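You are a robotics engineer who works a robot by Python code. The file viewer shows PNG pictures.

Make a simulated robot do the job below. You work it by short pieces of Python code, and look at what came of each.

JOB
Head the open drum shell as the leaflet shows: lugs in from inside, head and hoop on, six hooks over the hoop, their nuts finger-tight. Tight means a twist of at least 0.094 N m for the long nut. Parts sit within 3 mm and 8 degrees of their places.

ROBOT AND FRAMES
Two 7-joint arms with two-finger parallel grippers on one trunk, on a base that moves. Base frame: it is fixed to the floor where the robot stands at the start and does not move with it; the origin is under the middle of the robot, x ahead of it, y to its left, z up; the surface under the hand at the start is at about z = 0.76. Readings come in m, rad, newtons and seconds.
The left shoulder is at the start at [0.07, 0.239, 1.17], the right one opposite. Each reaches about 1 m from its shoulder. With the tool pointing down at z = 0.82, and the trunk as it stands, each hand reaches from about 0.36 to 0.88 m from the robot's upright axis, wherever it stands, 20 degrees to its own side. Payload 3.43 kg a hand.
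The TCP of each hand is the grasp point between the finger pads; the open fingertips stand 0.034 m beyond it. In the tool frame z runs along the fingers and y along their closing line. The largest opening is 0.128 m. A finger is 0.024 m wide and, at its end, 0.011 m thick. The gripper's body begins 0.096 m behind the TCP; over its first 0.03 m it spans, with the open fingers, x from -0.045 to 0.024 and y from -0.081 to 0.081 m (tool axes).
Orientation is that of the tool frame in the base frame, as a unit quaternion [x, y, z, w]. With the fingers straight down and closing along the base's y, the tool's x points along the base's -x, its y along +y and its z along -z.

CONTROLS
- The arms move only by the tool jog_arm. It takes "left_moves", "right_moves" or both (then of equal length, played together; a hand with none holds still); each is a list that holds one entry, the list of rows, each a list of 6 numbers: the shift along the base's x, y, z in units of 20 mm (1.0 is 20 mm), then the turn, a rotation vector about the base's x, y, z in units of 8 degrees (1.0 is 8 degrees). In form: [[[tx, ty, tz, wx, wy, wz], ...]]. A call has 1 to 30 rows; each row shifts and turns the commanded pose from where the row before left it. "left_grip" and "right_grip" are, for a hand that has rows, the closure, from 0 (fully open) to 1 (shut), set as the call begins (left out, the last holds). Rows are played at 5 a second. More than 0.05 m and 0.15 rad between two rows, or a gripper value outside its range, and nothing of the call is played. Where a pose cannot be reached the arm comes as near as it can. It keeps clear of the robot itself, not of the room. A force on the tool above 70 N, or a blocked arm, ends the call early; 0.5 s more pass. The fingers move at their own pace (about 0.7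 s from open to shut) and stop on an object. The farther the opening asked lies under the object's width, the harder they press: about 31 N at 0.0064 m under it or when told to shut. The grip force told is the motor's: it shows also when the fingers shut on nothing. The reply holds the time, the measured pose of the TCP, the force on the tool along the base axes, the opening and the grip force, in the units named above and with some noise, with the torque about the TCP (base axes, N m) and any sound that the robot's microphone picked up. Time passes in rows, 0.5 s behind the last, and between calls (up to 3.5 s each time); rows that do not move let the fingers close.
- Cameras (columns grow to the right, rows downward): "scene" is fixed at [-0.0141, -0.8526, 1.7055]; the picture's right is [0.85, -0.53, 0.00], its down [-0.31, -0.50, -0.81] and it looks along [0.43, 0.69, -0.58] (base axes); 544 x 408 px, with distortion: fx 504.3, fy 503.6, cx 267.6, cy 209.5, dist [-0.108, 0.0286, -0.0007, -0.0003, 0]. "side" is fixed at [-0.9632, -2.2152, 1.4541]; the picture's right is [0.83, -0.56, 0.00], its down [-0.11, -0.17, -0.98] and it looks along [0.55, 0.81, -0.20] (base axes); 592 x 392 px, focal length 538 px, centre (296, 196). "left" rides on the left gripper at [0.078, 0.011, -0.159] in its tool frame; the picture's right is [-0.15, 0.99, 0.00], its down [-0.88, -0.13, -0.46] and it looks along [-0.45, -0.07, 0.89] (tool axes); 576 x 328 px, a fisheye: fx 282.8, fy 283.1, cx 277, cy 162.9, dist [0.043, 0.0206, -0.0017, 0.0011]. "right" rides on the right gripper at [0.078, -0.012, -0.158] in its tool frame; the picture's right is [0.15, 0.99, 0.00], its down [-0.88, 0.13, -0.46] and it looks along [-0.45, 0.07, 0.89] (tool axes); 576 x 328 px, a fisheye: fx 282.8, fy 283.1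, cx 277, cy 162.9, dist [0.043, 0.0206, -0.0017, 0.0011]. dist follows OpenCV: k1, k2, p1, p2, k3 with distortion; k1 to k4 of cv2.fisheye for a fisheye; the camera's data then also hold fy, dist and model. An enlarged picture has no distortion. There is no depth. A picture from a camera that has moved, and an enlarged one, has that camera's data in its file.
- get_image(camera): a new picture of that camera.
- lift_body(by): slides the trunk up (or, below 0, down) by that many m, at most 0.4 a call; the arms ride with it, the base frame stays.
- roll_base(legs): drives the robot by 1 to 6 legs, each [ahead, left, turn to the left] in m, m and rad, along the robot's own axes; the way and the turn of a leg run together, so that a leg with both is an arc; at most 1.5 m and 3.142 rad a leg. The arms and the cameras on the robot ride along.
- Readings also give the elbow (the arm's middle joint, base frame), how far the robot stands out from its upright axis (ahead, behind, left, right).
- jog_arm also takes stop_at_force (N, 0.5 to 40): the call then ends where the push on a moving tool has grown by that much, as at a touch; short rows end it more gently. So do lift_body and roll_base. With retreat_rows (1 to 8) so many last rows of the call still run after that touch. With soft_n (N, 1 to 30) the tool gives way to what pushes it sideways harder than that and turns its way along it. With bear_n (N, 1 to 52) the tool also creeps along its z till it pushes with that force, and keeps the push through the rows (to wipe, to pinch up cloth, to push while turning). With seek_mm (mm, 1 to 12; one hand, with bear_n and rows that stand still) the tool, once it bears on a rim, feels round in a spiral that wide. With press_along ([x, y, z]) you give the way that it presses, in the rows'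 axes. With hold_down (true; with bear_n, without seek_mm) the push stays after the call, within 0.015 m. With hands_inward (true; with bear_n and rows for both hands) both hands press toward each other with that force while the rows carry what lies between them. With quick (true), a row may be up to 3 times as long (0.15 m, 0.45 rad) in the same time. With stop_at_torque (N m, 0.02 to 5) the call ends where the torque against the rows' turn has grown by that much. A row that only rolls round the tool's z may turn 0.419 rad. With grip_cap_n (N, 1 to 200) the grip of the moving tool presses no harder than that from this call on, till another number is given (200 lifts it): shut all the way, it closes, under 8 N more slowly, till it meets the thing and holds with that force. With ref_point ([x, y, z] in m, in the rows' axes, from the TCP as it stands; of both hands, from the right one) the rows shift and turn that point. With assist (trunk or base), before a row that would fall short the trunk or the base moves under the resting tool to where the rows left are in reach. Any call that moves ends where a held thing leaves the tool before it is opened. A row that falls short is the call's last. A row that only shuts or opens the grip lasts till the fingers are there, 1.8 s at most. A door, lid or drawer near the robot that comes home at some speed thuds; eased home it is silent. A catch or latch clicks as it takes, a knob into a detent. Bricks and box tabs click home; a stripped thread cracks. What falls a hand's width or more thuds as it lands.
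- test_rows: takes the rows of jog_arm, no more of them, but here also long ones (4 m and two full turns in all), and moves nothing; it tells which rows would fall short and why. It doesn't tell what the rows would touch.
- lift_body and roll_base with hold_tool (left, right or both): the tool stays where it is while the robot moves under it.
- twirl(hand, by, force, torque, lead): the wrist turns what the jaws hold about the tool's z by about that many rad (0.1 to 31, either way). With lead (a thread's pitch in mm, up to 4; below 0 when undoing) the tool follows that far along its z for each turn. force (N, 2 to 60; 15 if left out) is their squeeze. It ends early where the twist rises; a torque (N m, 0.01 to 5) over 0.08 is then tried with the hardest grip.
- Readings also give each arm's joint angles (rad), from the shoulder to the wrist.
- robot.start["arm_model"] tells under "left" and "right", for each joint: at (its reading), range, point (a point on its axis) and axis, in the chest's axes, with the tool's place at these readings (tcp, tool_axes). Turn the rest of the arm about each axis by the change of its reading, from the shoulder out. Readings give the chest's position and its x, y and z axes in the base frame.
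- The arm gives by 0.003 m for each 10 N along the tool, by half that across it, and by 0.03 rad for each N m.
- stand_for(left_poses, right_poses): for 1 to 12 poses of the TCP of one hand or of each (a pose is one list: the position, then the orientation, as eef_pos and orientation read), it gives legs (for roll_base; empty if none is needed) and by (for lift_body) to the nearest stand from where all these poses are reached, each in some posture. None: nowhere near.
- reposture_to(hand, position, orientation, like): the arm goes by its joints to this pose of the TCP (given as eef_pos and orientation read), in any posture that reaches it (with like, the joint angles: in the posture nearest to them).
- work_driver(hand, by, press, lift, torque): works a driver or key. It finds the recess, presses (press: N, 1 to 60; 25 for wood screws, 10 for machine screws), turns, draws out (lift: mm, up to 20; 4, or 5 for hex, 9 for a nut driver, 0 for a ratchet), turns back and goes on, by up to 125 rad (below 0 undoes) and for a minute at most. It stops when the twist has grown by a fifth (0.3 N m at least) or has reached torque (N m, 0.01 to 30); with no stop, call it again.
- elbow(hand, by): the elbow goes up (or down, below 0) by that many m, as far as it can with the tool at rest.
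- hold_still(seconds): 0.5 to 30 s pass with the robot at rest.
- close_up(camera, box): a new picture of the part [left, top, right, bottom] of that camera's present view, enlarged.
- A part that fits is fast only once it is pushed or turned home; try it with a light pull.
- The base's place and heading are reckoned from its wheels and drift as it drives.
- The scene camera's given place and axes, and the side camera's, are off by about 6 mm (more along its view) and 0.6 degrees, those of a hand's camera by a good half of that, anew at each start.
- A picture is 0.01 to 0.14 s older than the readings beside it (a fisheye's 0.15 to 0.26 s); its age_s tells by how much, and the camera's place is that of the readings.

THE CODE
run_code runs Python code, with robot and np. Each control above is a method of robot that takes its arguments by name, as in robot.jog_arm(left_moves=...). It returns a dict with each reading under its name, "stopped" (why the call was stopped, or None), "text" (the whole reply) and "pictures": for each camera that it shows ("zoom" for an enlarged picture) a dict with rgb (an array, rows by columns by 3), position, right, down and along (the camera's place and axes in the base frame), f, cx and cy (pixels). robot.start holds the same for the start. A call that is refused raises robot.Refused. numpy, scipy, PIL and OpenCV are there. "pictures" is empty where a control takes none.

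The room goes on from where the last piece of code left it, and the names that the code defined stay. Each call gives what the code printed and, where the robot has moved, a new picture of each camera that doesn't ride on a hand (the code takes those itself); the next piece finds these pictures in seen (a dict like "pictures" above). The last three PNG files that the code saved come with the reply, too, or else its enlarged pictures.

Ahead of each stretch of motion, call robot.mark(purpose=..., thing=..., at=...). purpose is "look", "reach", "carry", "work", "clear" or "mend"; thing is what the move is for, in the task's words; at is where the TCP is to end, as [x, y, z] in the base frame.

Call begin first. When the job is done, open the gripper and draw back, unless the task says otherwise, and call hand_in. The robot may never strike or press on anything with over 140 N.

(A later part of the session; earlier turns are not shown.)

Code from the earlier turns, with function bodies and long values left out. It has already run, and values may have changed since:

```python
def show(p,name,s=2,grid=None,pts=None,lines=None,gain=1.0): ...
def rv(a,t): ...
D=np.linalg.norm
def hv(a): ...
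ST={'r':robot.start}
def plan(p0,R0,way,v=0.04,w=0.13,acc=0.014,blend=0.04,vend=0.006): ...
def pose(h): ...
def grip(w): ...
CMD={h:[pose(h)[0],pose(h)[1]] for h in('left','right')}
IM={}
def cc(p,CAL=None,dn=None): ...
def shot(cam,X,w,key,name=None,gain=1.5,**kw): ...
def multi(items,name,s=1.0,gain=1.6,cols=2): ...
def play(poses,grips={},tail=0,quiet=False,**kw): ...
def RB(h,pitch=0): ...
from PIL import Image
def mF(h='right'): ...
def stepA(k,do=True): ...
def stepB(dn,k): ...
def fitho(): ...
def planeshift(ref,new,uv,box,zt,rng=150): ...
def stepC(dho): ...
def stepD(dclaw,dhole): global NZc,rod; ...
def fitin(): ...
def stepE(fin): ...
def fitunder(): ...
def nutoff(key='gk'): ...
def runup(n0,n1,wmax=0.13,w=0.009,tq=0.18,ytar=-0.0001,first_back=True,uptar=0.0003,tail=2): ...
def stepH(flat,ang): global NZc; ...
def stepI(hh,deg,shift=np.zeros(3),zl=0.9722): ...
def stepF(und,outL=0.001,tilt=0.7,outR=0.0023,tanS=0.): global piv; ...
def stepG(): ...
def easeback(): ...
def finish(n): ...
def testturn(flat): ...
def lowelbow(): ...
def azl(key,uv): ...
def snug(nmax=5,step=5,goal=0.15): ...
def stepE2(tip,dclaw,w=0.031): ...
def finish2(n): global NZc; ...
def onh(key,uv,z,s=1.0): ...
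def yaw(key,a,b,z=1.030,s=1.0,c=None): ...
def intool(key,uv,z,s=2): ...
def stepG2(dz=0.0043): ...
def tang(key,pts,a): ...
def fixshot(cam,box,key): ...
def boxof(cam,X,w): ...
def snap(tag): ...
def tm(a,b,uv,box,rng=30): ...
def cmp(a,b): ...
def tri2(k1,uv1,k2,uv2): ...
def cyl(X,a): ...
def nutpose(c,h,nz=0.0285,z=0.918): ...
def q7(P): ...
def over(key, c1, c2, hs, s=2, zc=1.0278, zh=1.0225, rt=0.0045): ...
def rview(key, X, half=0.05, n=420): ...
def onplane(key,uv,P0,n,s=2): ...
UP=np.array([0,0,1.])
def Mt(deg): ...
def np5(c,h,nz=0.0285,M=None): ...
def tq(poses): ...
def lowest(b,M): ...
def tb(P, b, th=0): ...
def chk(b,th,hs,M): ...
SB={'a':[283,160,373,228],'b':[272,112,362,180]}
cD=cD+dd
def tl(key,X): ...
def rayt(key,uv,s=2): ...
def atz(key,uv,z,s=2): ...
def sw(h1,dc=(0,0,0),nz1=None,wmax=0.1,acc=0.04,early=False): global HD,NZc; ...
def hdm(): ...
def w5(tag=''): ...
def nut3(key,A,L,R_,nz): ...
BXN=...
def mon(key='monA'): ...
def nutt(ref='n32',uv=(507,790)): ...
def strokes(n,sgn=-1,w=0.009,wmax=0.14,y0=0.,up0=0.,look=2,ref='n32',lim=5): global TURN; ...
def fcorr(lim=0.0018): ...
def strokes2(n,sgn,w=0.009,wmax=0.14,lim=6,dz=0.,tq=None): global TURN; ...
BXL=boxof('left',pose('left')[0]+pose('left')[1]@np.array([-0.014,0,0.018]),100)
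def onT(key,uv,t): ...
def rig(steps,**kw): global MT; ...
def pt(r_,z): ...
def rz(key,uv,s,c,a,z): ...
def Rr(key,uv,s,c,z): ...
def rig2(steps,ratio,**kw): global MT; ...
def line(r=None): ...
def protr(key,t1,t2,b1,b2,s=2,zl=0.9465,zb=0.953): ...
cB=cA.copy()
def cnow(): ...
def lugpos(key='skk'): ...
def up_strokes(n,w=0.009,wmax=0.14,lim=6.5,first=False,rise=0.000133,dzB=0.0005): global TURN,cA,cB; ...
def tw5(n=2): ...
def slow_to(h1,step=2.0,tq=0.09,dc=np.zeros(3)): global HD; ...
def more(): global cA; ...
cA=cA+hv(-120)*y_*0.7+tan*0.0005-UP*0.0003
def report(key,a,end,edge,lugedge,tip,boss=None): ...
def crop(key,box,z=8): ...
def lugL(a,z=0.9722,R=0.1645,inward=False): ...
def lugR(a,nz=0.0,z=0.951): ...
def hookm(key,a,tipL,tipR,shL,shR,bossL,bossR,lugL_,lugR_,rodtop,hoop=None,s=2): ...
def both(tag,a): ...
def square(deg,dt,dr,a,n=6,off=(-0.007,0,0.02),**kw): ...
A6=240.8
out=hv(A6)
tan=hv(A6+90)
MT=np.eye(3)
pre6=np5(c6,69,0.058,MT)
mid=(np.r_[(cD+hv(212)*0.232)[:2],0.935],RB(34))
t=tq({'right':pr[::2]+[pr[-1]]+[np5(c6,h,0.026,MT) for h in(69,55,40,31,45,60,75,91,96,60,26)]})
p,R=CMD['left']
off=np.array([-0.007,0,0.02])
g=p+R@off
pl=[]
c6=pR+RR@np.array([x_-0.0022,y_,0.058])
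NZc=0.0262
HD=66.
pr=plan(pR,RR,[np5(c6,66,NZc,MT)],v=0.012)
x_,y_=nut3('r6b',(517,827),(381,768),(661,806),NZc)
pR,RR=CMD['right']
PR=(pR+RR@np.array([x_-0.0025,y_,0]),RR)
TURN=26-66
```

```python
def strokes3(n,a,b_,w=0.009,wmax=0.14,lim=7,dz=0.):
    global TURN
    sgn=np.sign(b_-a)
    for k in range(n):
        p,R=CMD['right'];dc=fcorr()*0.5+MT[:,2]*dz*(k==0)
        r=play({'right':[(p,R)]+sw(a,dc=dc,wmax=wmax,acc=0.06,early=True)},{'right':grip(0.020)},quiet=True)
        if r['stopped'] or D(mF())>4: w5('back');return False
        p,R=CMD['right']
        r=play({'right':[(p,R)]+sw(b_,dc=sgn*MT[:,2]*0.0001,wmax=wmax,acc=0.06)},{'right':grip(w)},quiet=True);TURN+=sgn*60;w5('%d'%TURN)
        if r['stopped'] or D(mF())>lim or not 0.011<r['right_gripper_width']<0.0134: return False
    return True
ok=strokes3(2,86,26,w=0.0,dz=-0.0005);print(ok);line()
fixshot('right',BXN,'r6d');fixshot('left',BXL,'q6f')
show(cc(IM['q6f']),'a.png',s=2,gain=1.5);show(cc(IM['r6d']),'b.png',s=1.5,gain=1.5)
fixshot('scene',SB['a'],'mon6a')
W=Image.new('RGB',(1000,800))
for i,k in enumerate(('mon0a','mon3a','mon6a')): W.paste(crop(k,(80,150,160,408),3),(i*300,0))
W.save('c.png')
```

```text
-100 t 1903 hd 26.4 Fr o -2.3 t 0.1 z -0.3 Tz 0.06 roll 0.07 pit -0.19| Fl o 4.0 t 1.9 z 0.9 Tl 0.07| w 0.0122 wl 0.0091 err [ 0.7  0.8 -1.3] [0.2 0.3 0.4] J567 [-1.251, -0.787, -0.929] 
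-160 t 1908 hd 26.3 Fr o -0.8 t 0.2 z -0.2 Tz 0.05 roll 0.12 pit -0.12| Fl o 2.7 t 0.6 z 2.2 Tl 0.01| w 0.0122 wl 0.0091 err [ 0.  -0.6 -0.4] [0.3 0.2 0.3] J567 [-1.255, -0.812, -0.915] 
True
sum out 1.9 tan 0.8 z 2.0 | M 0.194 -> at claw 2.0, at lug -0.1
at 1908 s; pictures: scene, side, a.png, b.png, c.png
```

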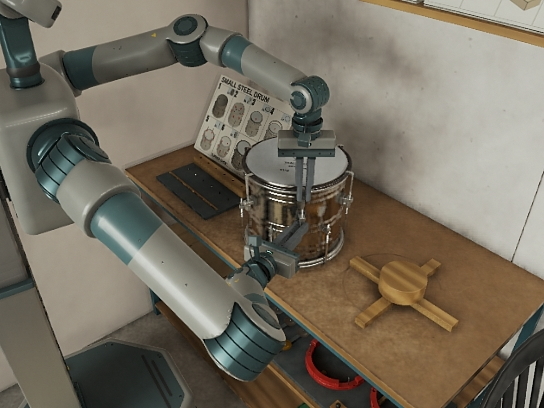

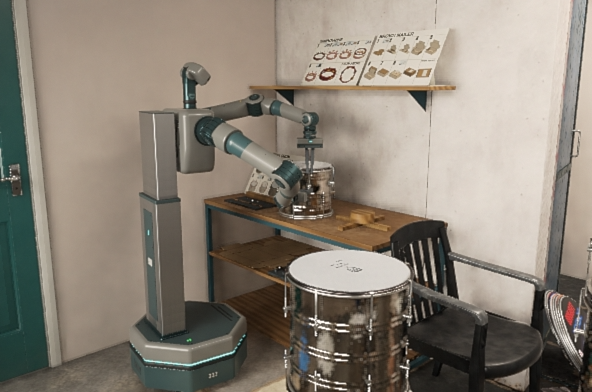

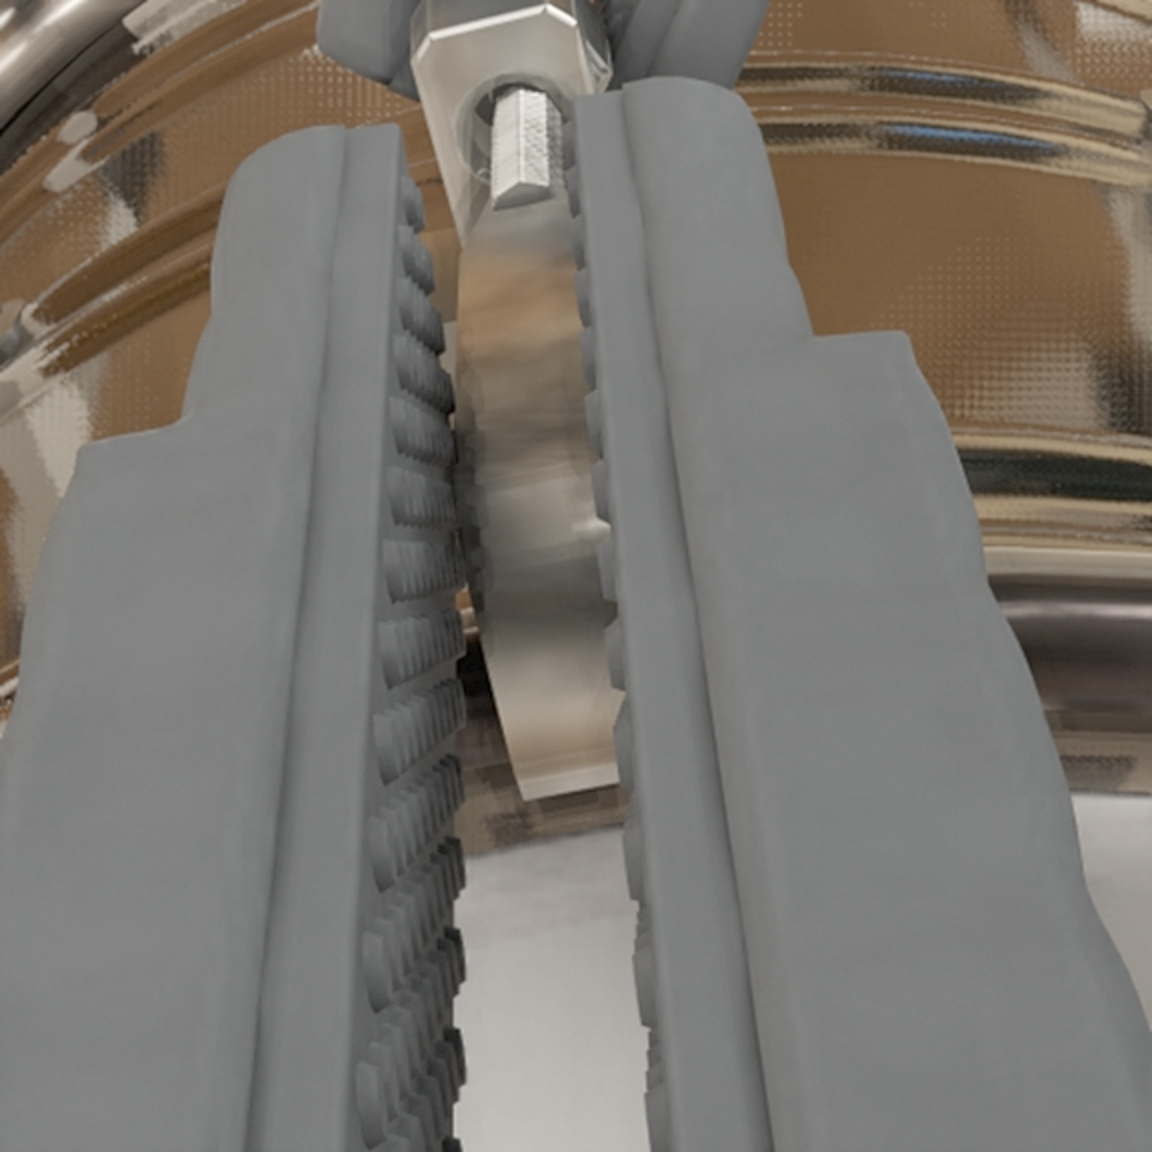

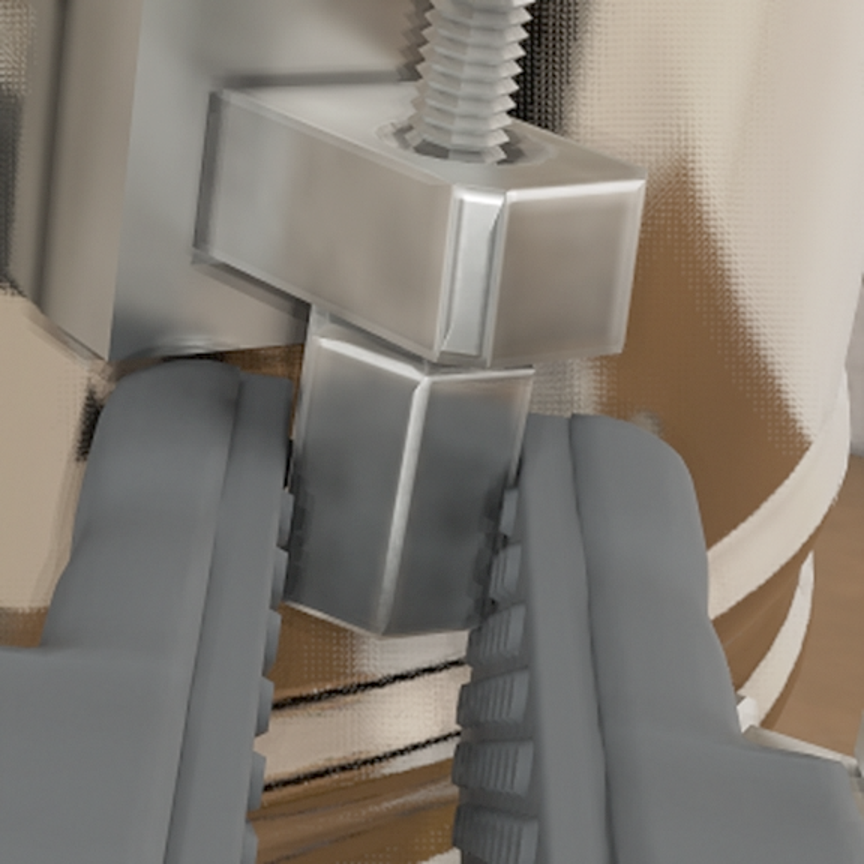

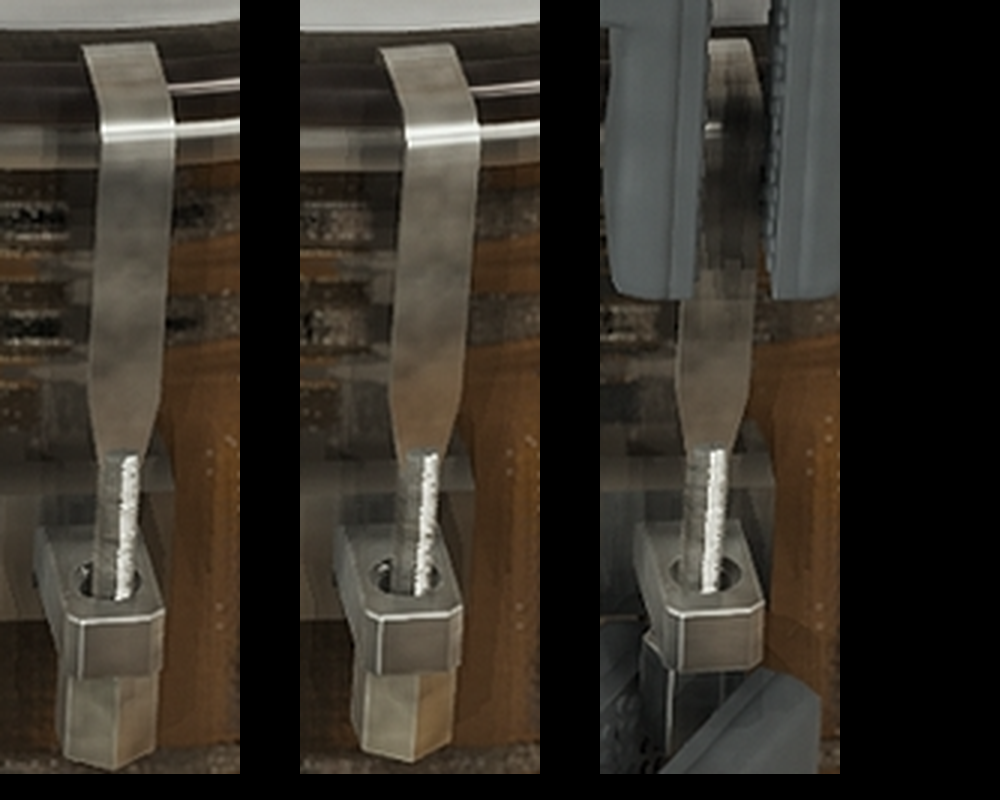

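```python
def strokes4(n,a,b_,w=0.009,wmax=0.14,lim=9,dz=0.,pull=np.zeros(3),left=None):
    global TURN
    sgn=np.sign(b_-a)
    for k in range(n):
        p,R=CMD['right'];dc=fcorr(0.0025)*0.9+MT[:,2]*dz*(k==0)
        r=play({'right':[(p,R)]+sw(a,dc=dc,wmax=wmax,acc=0.06,early=True)},{'right':grip(0.020)},quiet=True)
        if r['stopped'] or D(mF())>4: w5('back');return False
        p,R=CMD['right'];P={'right':[(p,R)]+sw(b_,dc=sgn*MT[:,2]*0.0001+pull,wmax=wmax,acc=0.06)}
        if left is not None:
            pl_,Rl_=CMD['left'];g=pl_+Rl_@off;m=len(P['right']);P['left']=[]
            for f_ in np.linspace(0,1,m):
                Rn=rv(UP,np.radians(left[1]*f_))@Mt(left[2]*f_)@Rl_;P['left'].append((g+left[0]*f_-Rn@off,Rn))
        r=play(P,{'right':grip(w)},quiet=True);TURN+=sgn*60;w5('%d'%TURN)
        if r['stopped'] or D(mF())>lim or not 0.011<r['right_gripper_width']<0.0134: return False
    return True
ok=strokes4(2,86,26,w=0.0,dz=-0.0003,pull=out*0.0022+tan*0.0002,left=(-out*0.0003,-0.5,-0.9));print(ok);line()
fixshot('right',BXN,'r6e');fixshot('left',BXL,'q6g')
show(cc(IM['q6g']),'a.png',s=2,gain=1.5);show(cc(IM['r6e']),'b.png',s=2,gain=1.5)
fixshot('scene',SB['a'],'mon7a')
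W=Image.new('RGB',(1000,800))
for i,k in enumerate(('mon0a','mon6a','mon7a')): W.paste(crop(k,(80,150,160,408),3),(i*300,0))
W.save('c.png')
```

```text
-220 t 1914 hd 26.4 Fr o -5.1 t 1.4 z -0.6 Tz 0.02 roll 0.12 pit -0.17| Fl o 5.1 t -0.3 z 4.0 Tl 0.03| w 0.0121 wl 0.0091 err [ 1.4  0.1 -0.6] [-0.1  0.2  0.4] J567 [-1.262, -0.806, -0.911] 
-280 t 1921 hd 26.7 Fr o -6.6 t 1.4 z -0.4 Tz 0.02 roll 0.05 pit -0.17| Fl o 4.8 t -0.2 z 2.7 Tl -0.01| w 0.0121 wl 0.0091 err [ 0.9  1.4 -0.1] [-0.2  0.1  0.7] J567 [-1.269, -0.799, -0.908] 
True
sum out -1.8 tan 1.2 z 2.3 | M 0.470 -> at claw 5.4, at lug -7.2
at 1921 s; pictures: scene, side, a.png, b.png, c.png
```

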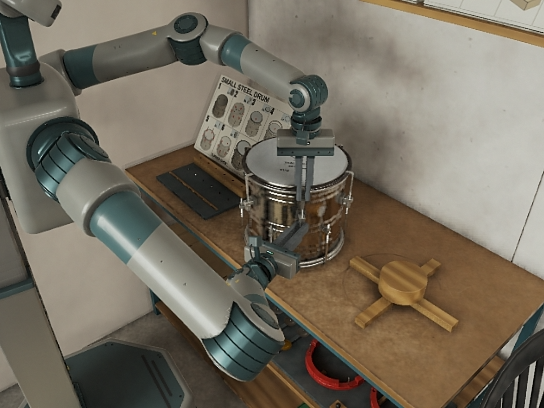

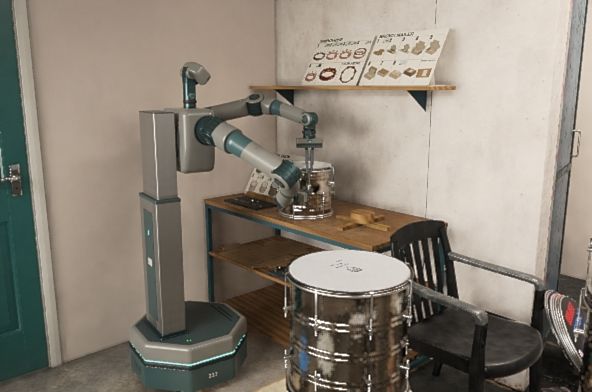

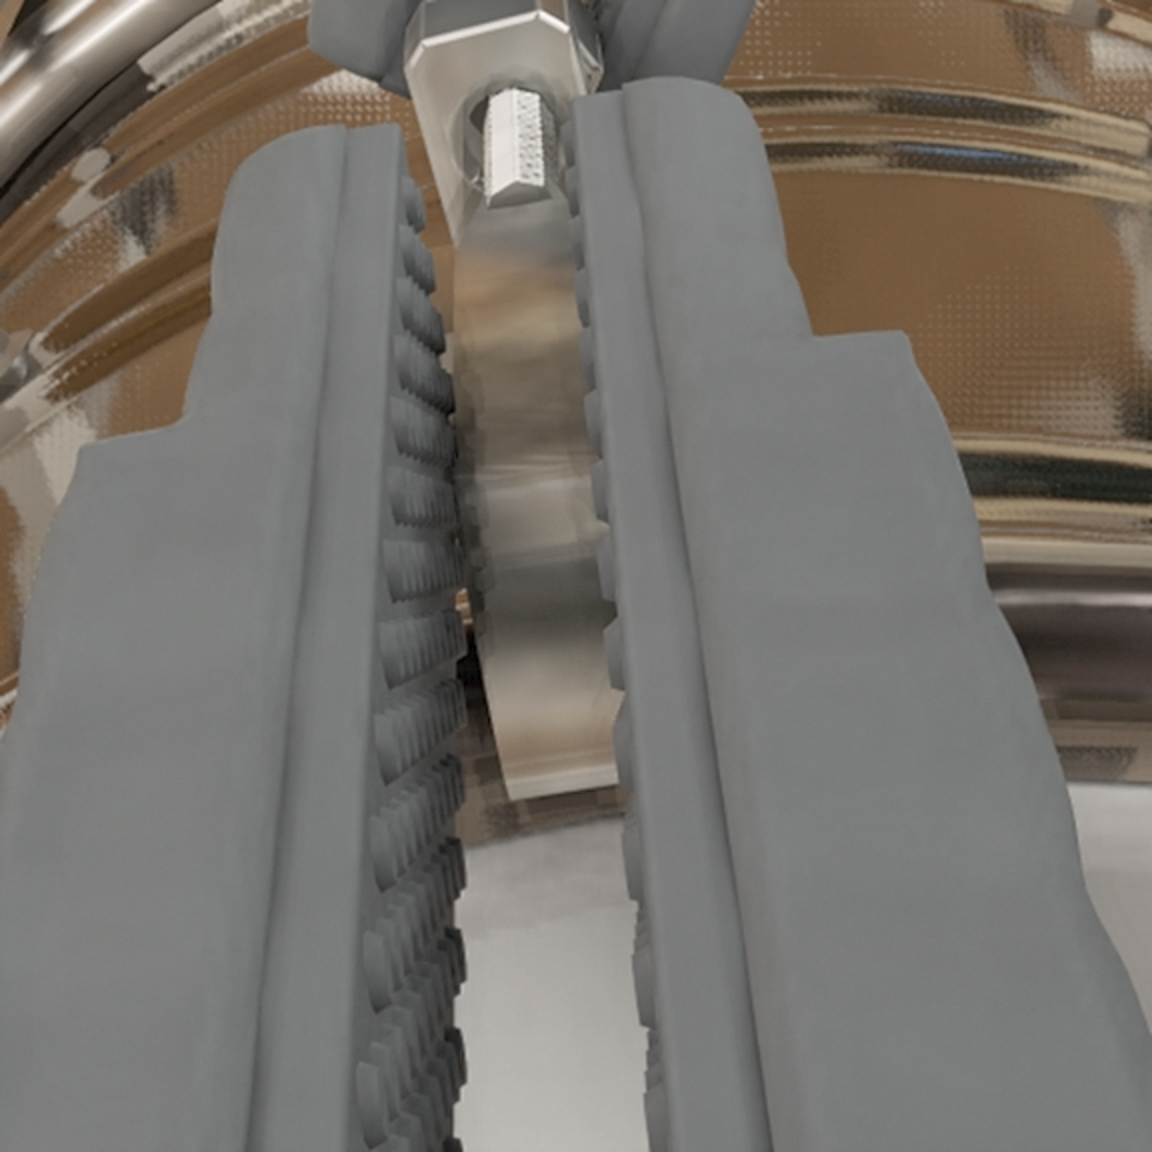

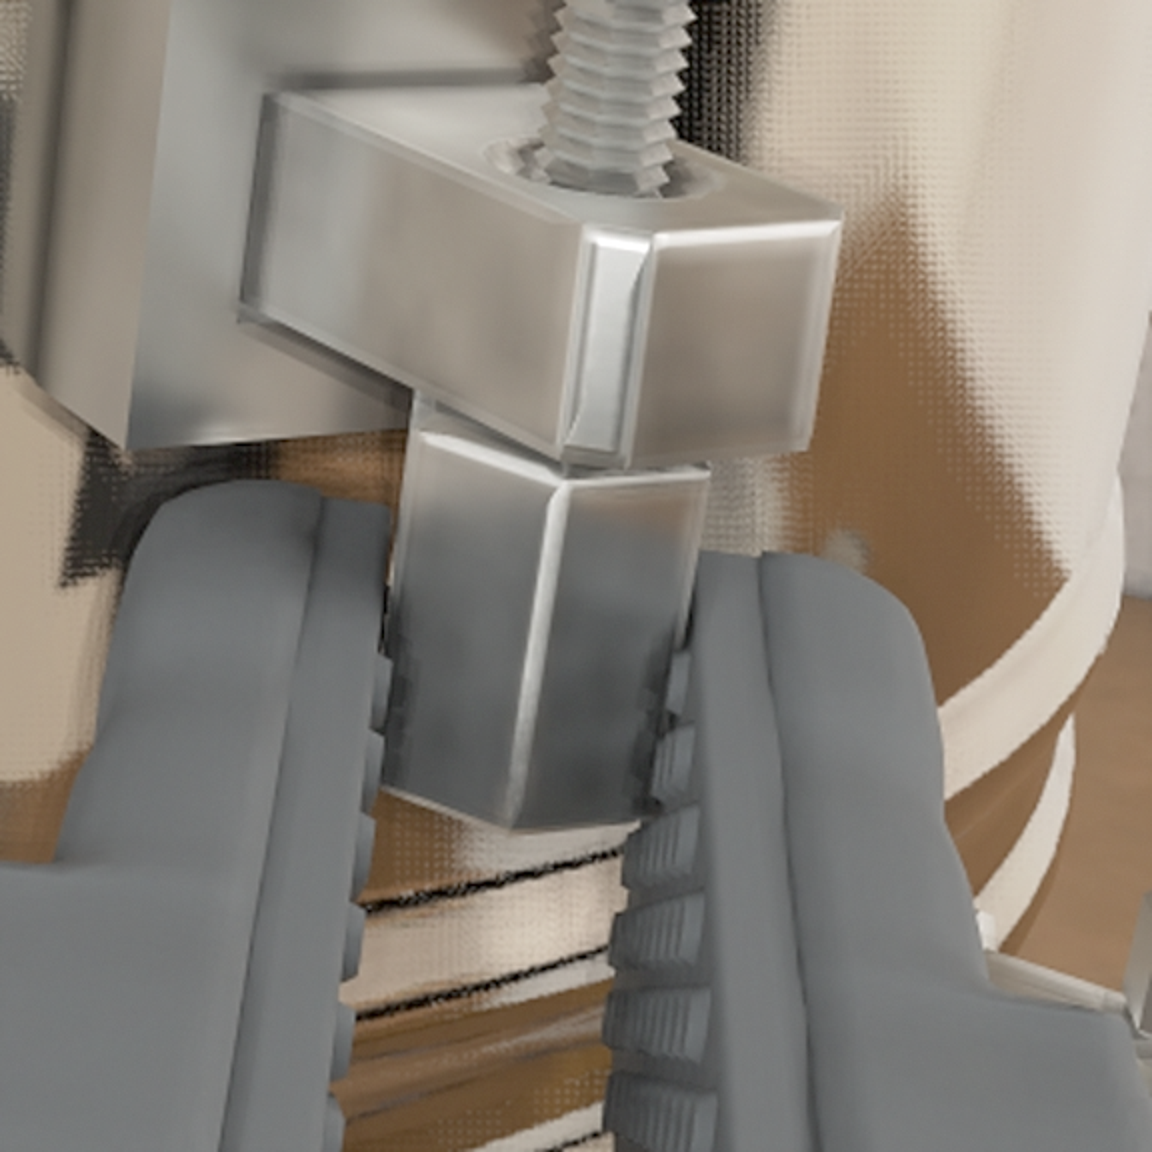

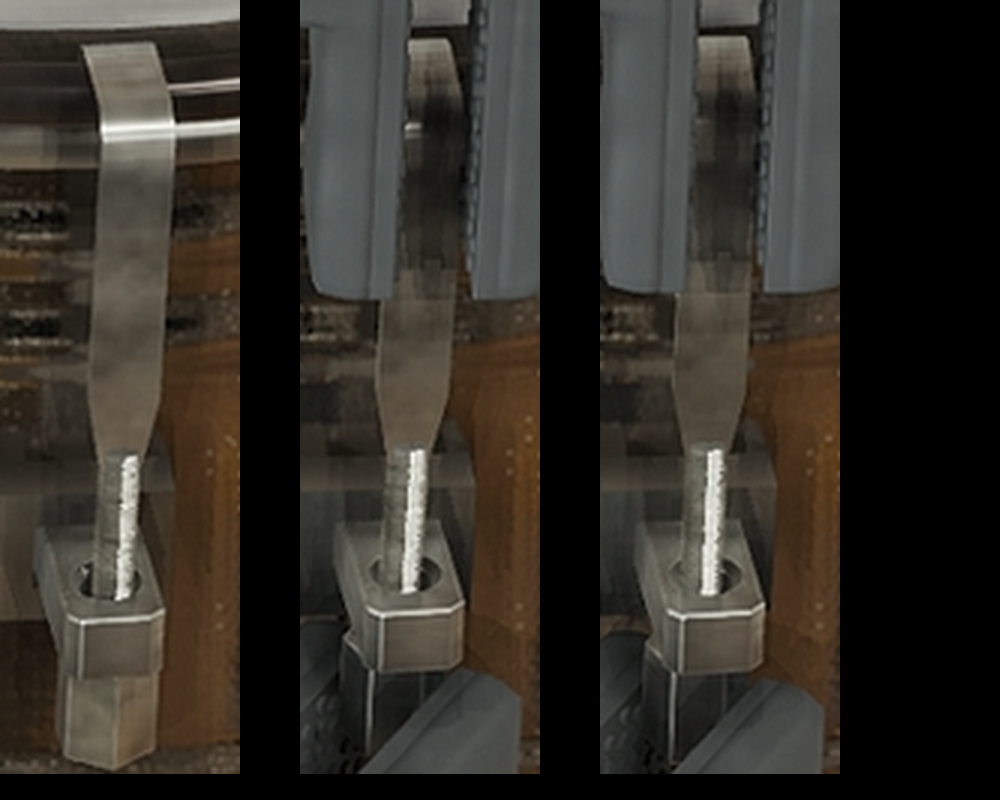

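```python
ok=strokes4(2,86,26,w=0.0,dz=-0.0001,pull=out*0.0018,left=(UP*0.0002,0,0));print(ok);line()
fixshot('right',BXN,'r6f');fixshot('left',BXL,'q6h')
show(cc(IM['q6h']),'a.png',s=2,gain=1.5);show(cc(IM['r6f']),'b.png',s=2,gain=1.5)
fixshot('scene',SB['a'],'mon8a')
W=Image.new('RGB',(1000,800))
for i,k in enumerate(('mon0a','mon7a','mon8a')): W.paste(crop(k,(80,150,160,408),3),(i*300,0))
W.save('c.png')
```

```text
-340 t 1928 hd 26.2 Fr o -4.5 t -0.7 z 0.2 Tz 0.01 roll -0.09 pit -0.20| Fl o 3.4 t 0.9 z 3.0 Tl -0.02| w 0.0121 wl 0.0091 err [ 0.2  0.5 -0.8] [-0.1  0.2  0.2] J567 [-1.26, -0.798, -0.92] 
-400 t 1935 hd 26.2 Fr o -4.6 t -1.3 z 0.5 Tz -0.02 roll -0.10 pit -0.17| Fl o 3.3 t 1.9 z 3.5 Tl 0.01| w 0.0121 wl 0.0091 err [ 0.6  0.1 -0.9] [-0.2  0.2  0.2] J567 [-1.26, -0.813, -0.916] 
True
sum out -1.3 tan 0.5 z 4.0 | M 0.078 -> at claw 0.2, at lug -1.5
at 1935 s; pictures: scene, side, a.png, b.png, c.png
```

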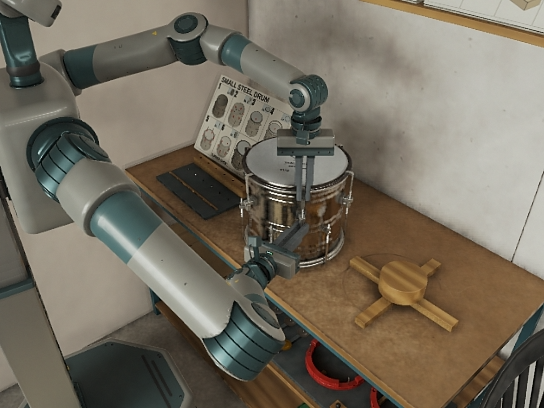

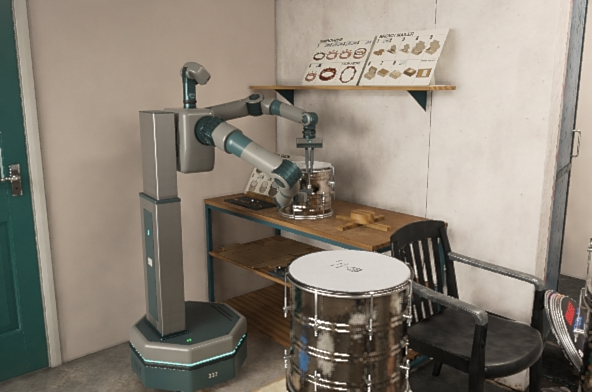

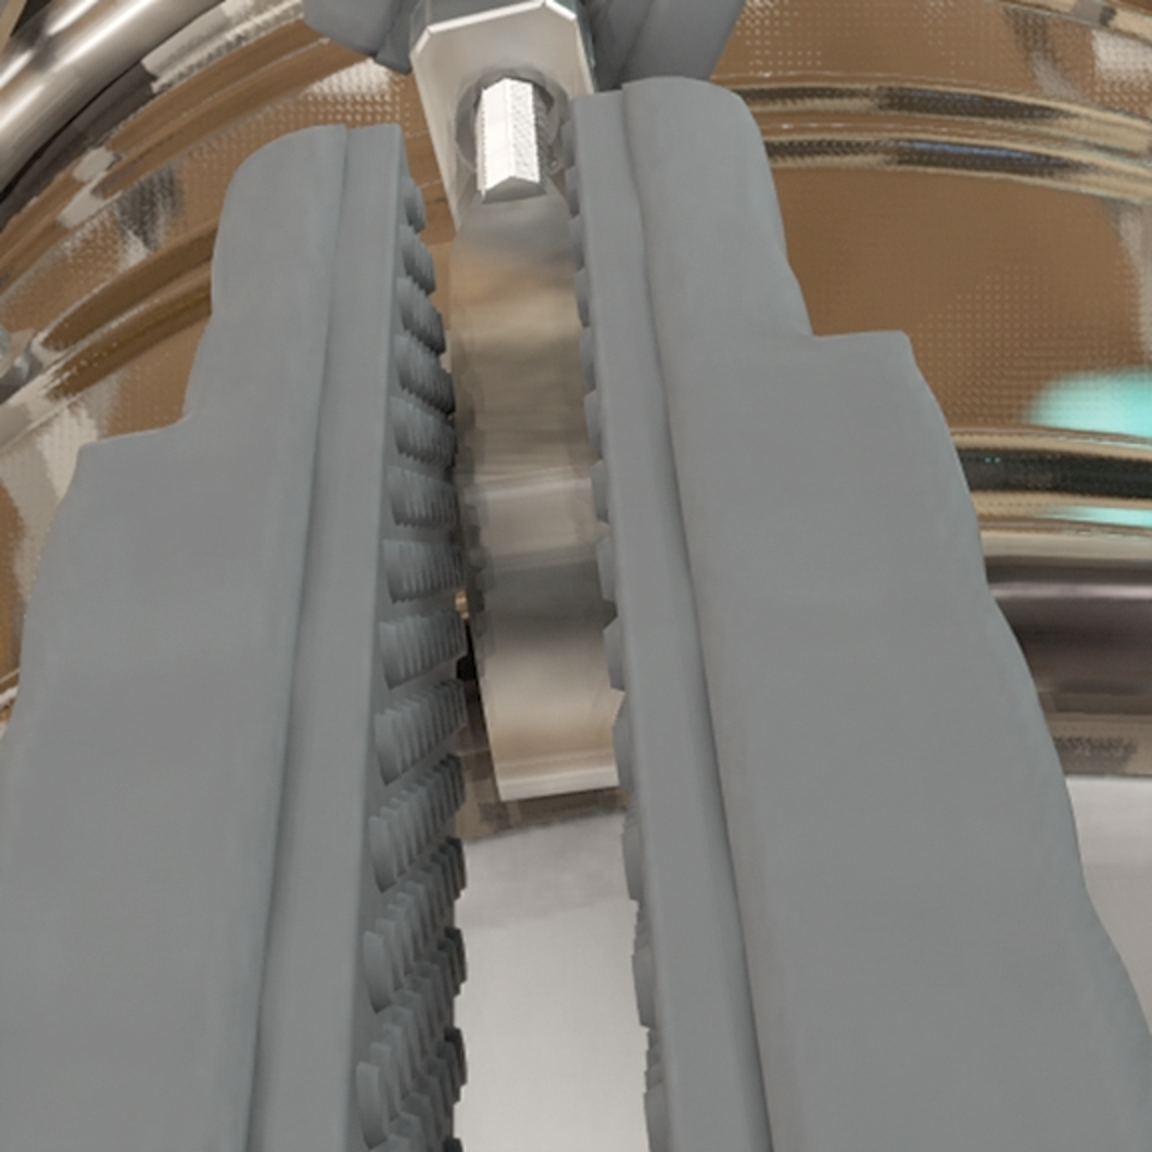

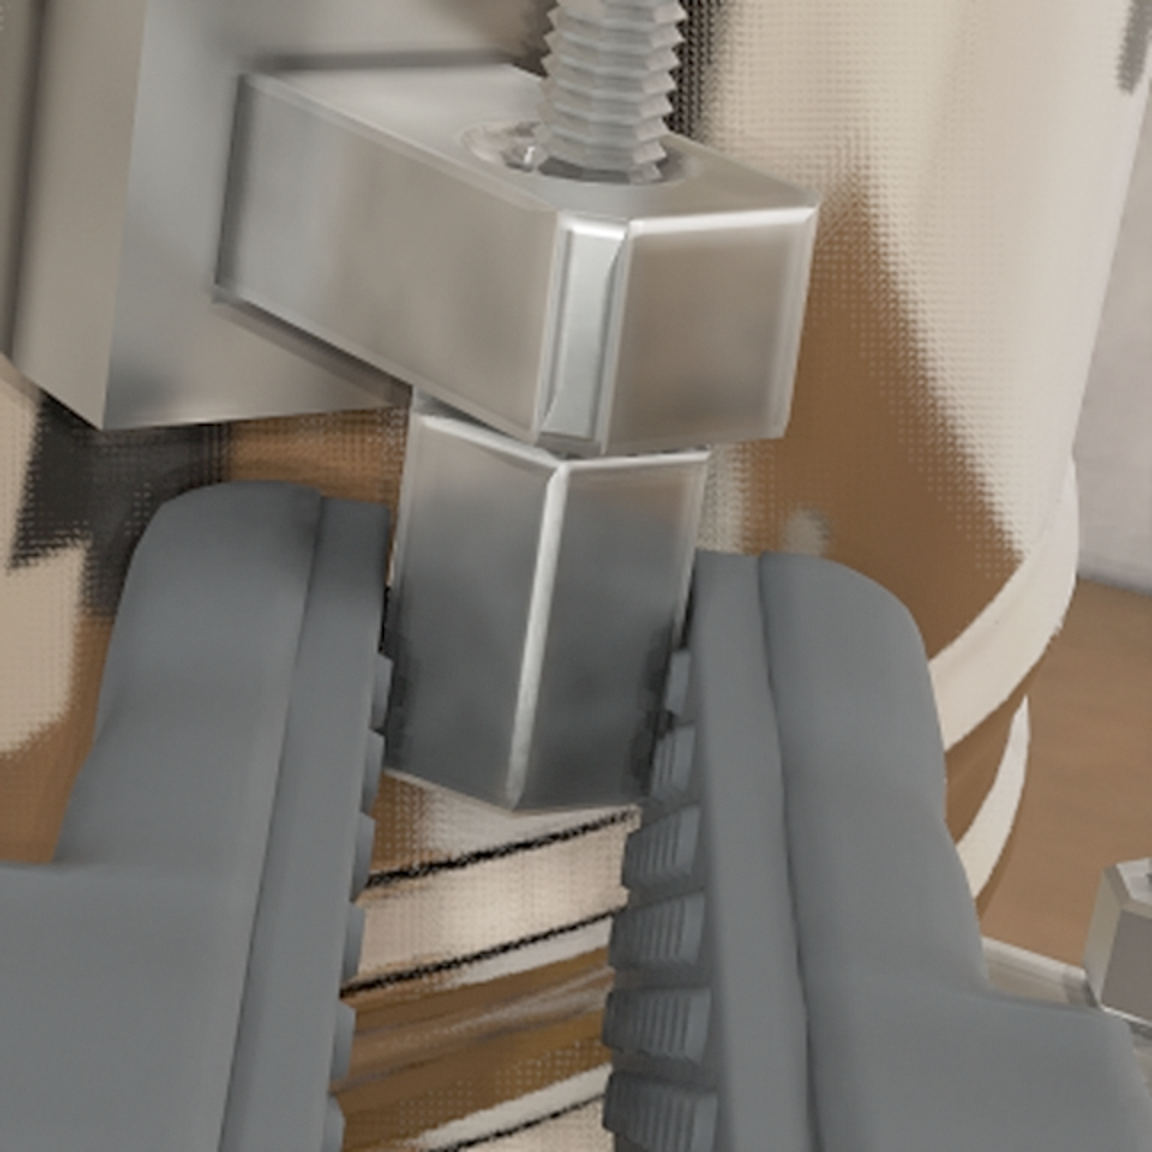

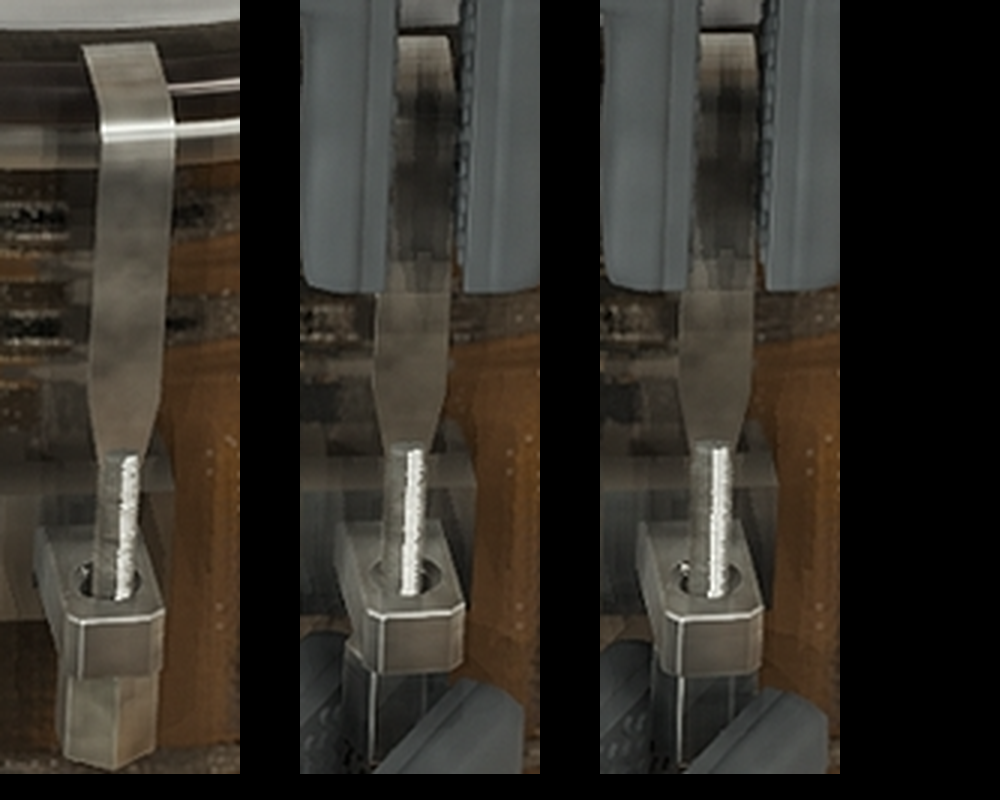

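```python
def duo(dR,dL,yawL=0.,tiltL=0.,n=4,**kw):
    pl_,Rl_=CMD['left'];g=pl_+Rl_@off;pr_,Rr_=CMD['right'];P={'left':[],'right':[]}
    for f_ in np.linspace(0,1,n+1)[1:]:
        Rn=rv(UP,np.radians(yawL*f_))@Mt(tiltL*f_)@Rl_;P['left'].append((g+dL*f_-Rn@off,Rn));P['right'].append((pr_+dR*f_,Rr_))
    r=play(P,quiet=True,tail=3,**kw);w5('duo');line();return r
duo(out*0.0024-tan*0.0018,-tan*0.0001,0,-2.6,stop_at_force=8)
fixshot('right',BXN,'r6g');fixshot('left',BXL,'q6i')
multi([cc(IM[k]) for k in('q6h','q6i','r6f','r6g')],'a.png',s=1.2,gain=1.5,cols=2)
fixshot('scene',SB['a'],'mon9a')
W=Image.new('RGB',(1000,800))
for i,k in enumerate(('mon0a','mon8a','mon9a')): W.paste(crop(k,(80,150,160,408),3),(i*300,0))
W.save('c.png')
print('lug vs boss (right cam)',tm('r6f','r6g',(690,330),(-150,-130,140,110)),tm('r6f','r6g',(150,340),(-100,-80,110,100)))
```

```text
duo t 1937 hd 25.8 Fr o -5.7 t 1.3 z 0.1 Tz -0.03 roll -0.05 pit -0.26| Fl o 2.8 t 0.2 z 1.6 Tl 0.01| w 0.0121 wl 0.0091 err [ 0.4  0.6 -0.4] [-0.2  0.3 -0.2] J567 [-1.258, -0.817, -0.918] 
sum out -2.9 tan 1.5 z 1.7 | M 0.270 -> at claw 3.0, at lug -5.9
lug vs boss (right cam) (array([-8.3, -0.6]), 0.83) (array([ 5.5, -7.5]), 0.81)
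at 1937 s; pictures: scene, side, a.png, c.png
```

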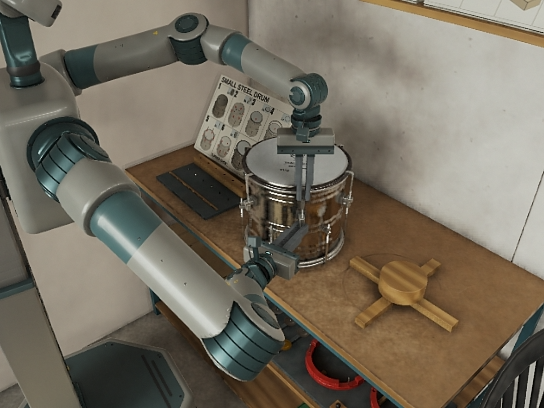

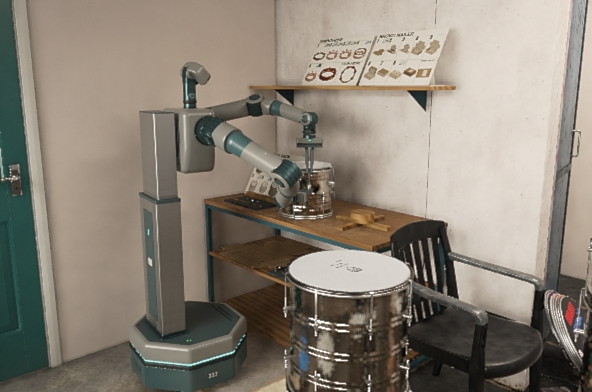

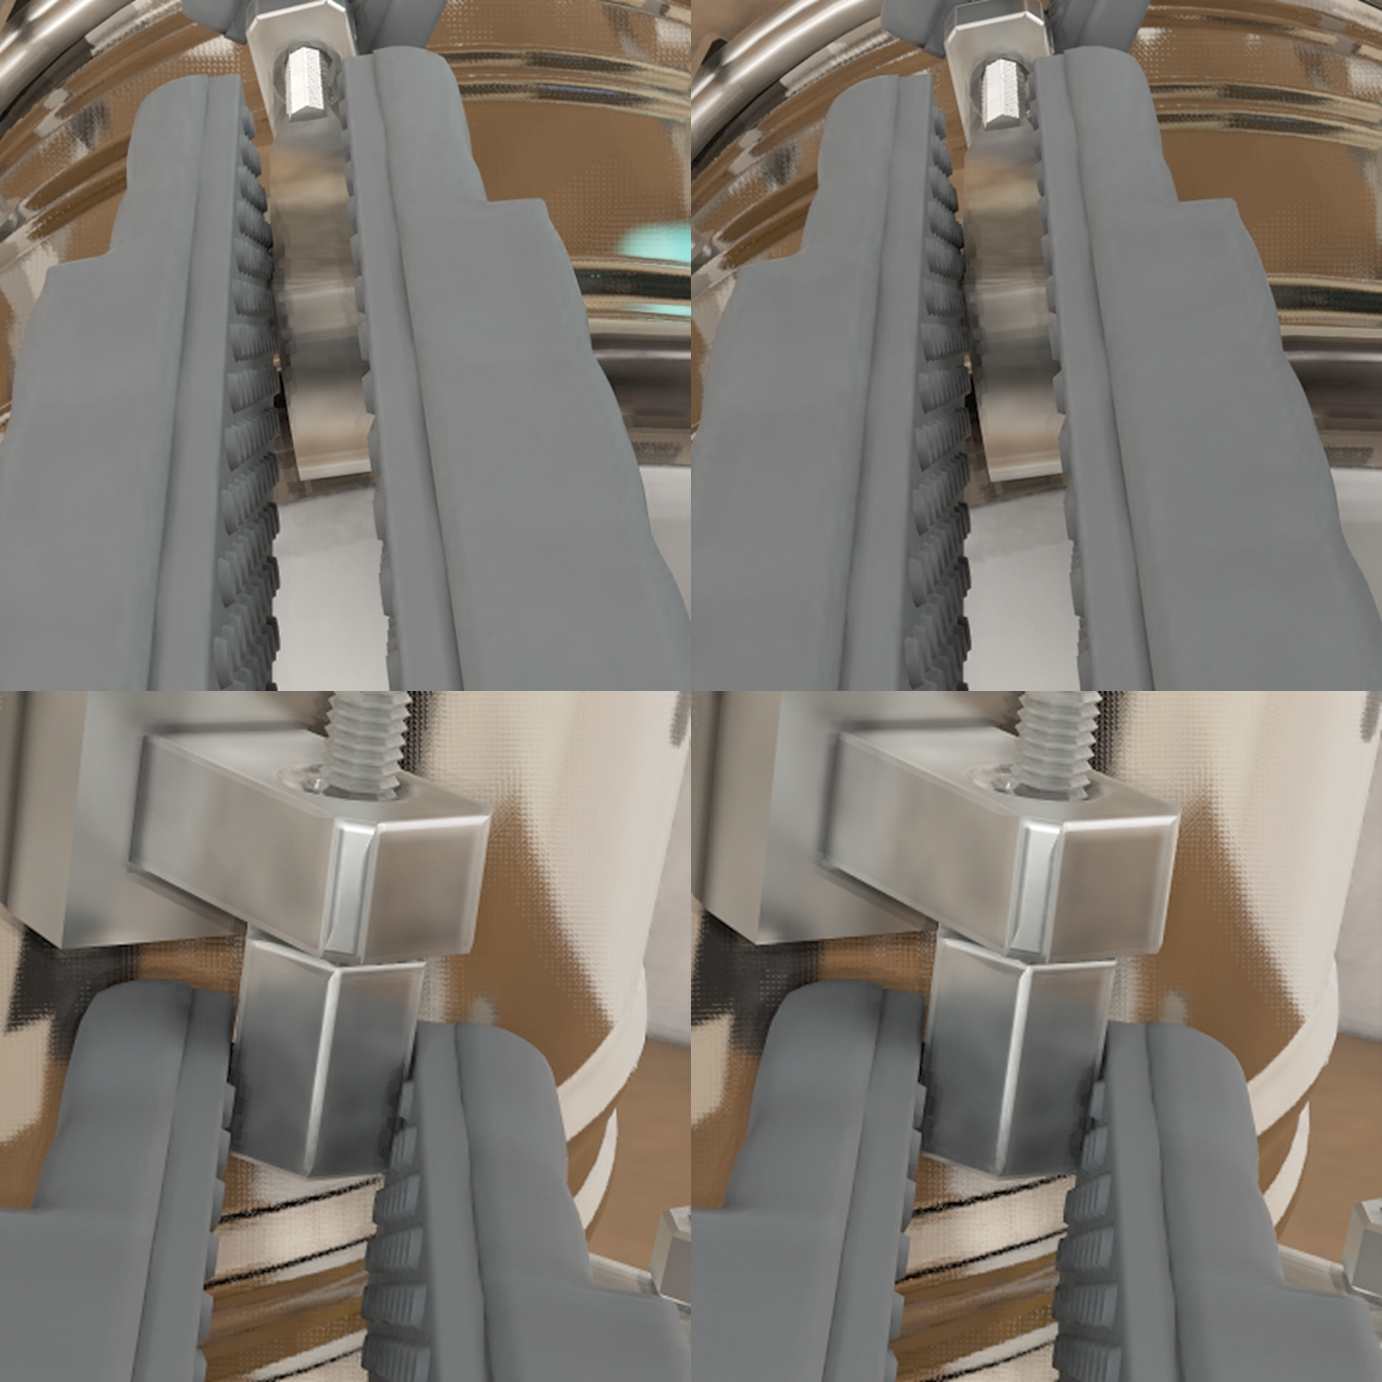

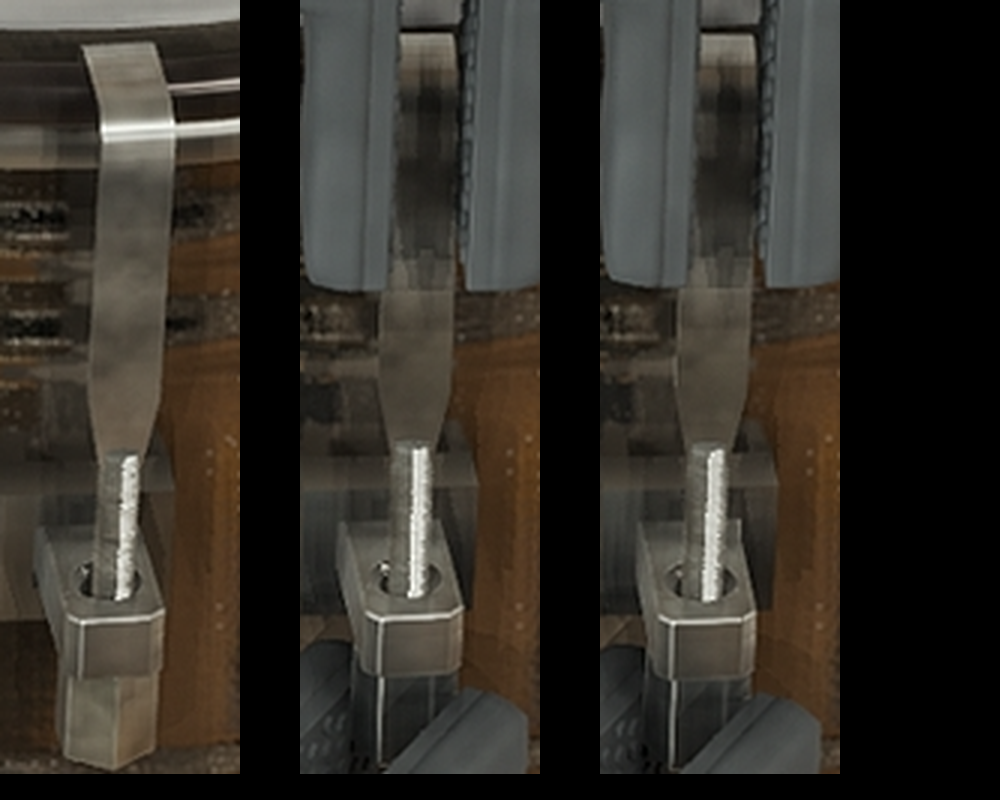

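```python
HA,HB=26,86
def up2(n,w=0.009,wmax=0.14,lim=8,first=False,rise=0.00006,dzB=0.0002,bias=2.0,tmax=0.12):
    global TURN,cA,cB
    for k in range(n):
        if not(first and k==0):
            r=play({'right':[tuple(CMD['right'])]+sw(HA,dc=cA-cnow(),wmax=wmax,acc=0.06)},{'right':grip(0.020)},quiet=True)
            if r['stopped'] or D(mF())>4: w5('back');return False
        cA=cA+UP*rise;cB[2]=cA[2]+dzB
        r=play({'right':[tuple(CMD['right'])]+sw(HB,dc=cB-cnow(),wmax=wmax,acc=0.06)},{'right':grip(w)},quiet=True);TURN+=60;w5('%d'%TURN)
        F=mF();T=np.array(r['right_ft_torque'])-np.cross(pose('right')[1][:,2]*NZc,F)
        if r['stopped'] or D(F)>lim or not 0.011<r['right_gripper_width']<0.0134 or T[2]<-tmax: return False
        e=F*[1,1,0]+out*bias
        if D(e)>1.3: cB=cB+e*0.00018
    return True
duo(-out*0.0009+tan*0.0003,-tan*0.0002,-3,0,n=2)
cA=cnow()-out*0.0003;cB=cA.copy()
robot.mark(purpose='mend',thing='long nut 6 (tighten it again)',at=[float(v) for v in CMD['right'][0]])
ok=up2(4,w=0.0,first=True);print(ok,(cB-cA)*1e3)
fixshot('right',BXN,'r6h');fixshot('left',BXL,'q6j')
multi([cc(IM[k]) for k in('r6h','q6j')],'a.png',s=1.3,gain=1.5,cols=2)
fixshot('scene',SB['a'],'mon10a')
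W=Image.new('RGB',(1000,800))
for i,k in enumerate(('mon0a','mon9a','mon10a')): W.paste(crop(k,(80,150,160,408),3),(i*300,0))
W.save('c.png')
```

```text
duo t 1938 hd 26.1 Fr o -5.5 t 0.6 z 0.1 Tz -0.03 roll -0.07 pit -0.18| Fl o 2.7 t -1.0 z 3.8 Tl 0.10| w 0.0121 wl 0.0091 err [-0.6  0.1 -0.4] [-0.1  0.2  0.1] J567 [-1.26, -0.817, -0.916] 
sum out -2.8 tan -0.4 z 3.9 | M 0.208 -> at claw 1.8, at lug -4.6
-340 t 1940 hd 85.7 Fr o -2.6 t 3.8 z 0.8 Tz -0.07 roll 0.12 pit 0.01| Fl o 2.4 t -0.0 z 2.7 Tl -0.03| w 0.0121 wl 0.0091 err [ 1.7 -1.  -1. ] [-0.2  0.2 -0.3] J567 [-2.805, -1.218, 0.75] 
-280 t 1947 hd 86.0 Fr o -1.7 t 3.2 z -0.4 Tz -0.04 roll -0.01 pit 0.11| Fl o 2.7 t -0.1 z 0.6 Tl 0.02| w 0.0124 wl 0.0091 err [-0.6 -2.2 -2.1] [-0.1  0.2  0. ] J567 [-2.813, -1.229, 0.757] 
-220 t 1953 hd 86.0 Fr o -0.4 t 3.7 z 0.5 Tz -0.07 roll -0.00 pit 0.09| Fl o 2.2 t -0.7 z 0.1 Tl 0.10| w 0.0122 wl 0.0091 err [ 0.6 -2.5 -0.5] [-0.2  0.1  0. ] J567 [-2.824, -1.223, 0.766] 
-160 t 1959 hd 85.9 Fr o -1.6 t 3.2 z 0.2 Tz -0.10 roll 0.04 pit -0.02| Fl o 2.3 t -1.1 z 0.9 Tl 0.06| w 0.0121 wl 0.0091 err [-0.1 -2.7  0.1] [-0.   0.  -0.1] J567 [-2.82, -1.227, 0.764] 
True [ 2.0335 -1.491   0.2   ]
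at 1959 s; pictures: scene, side, a.png, c.png
```

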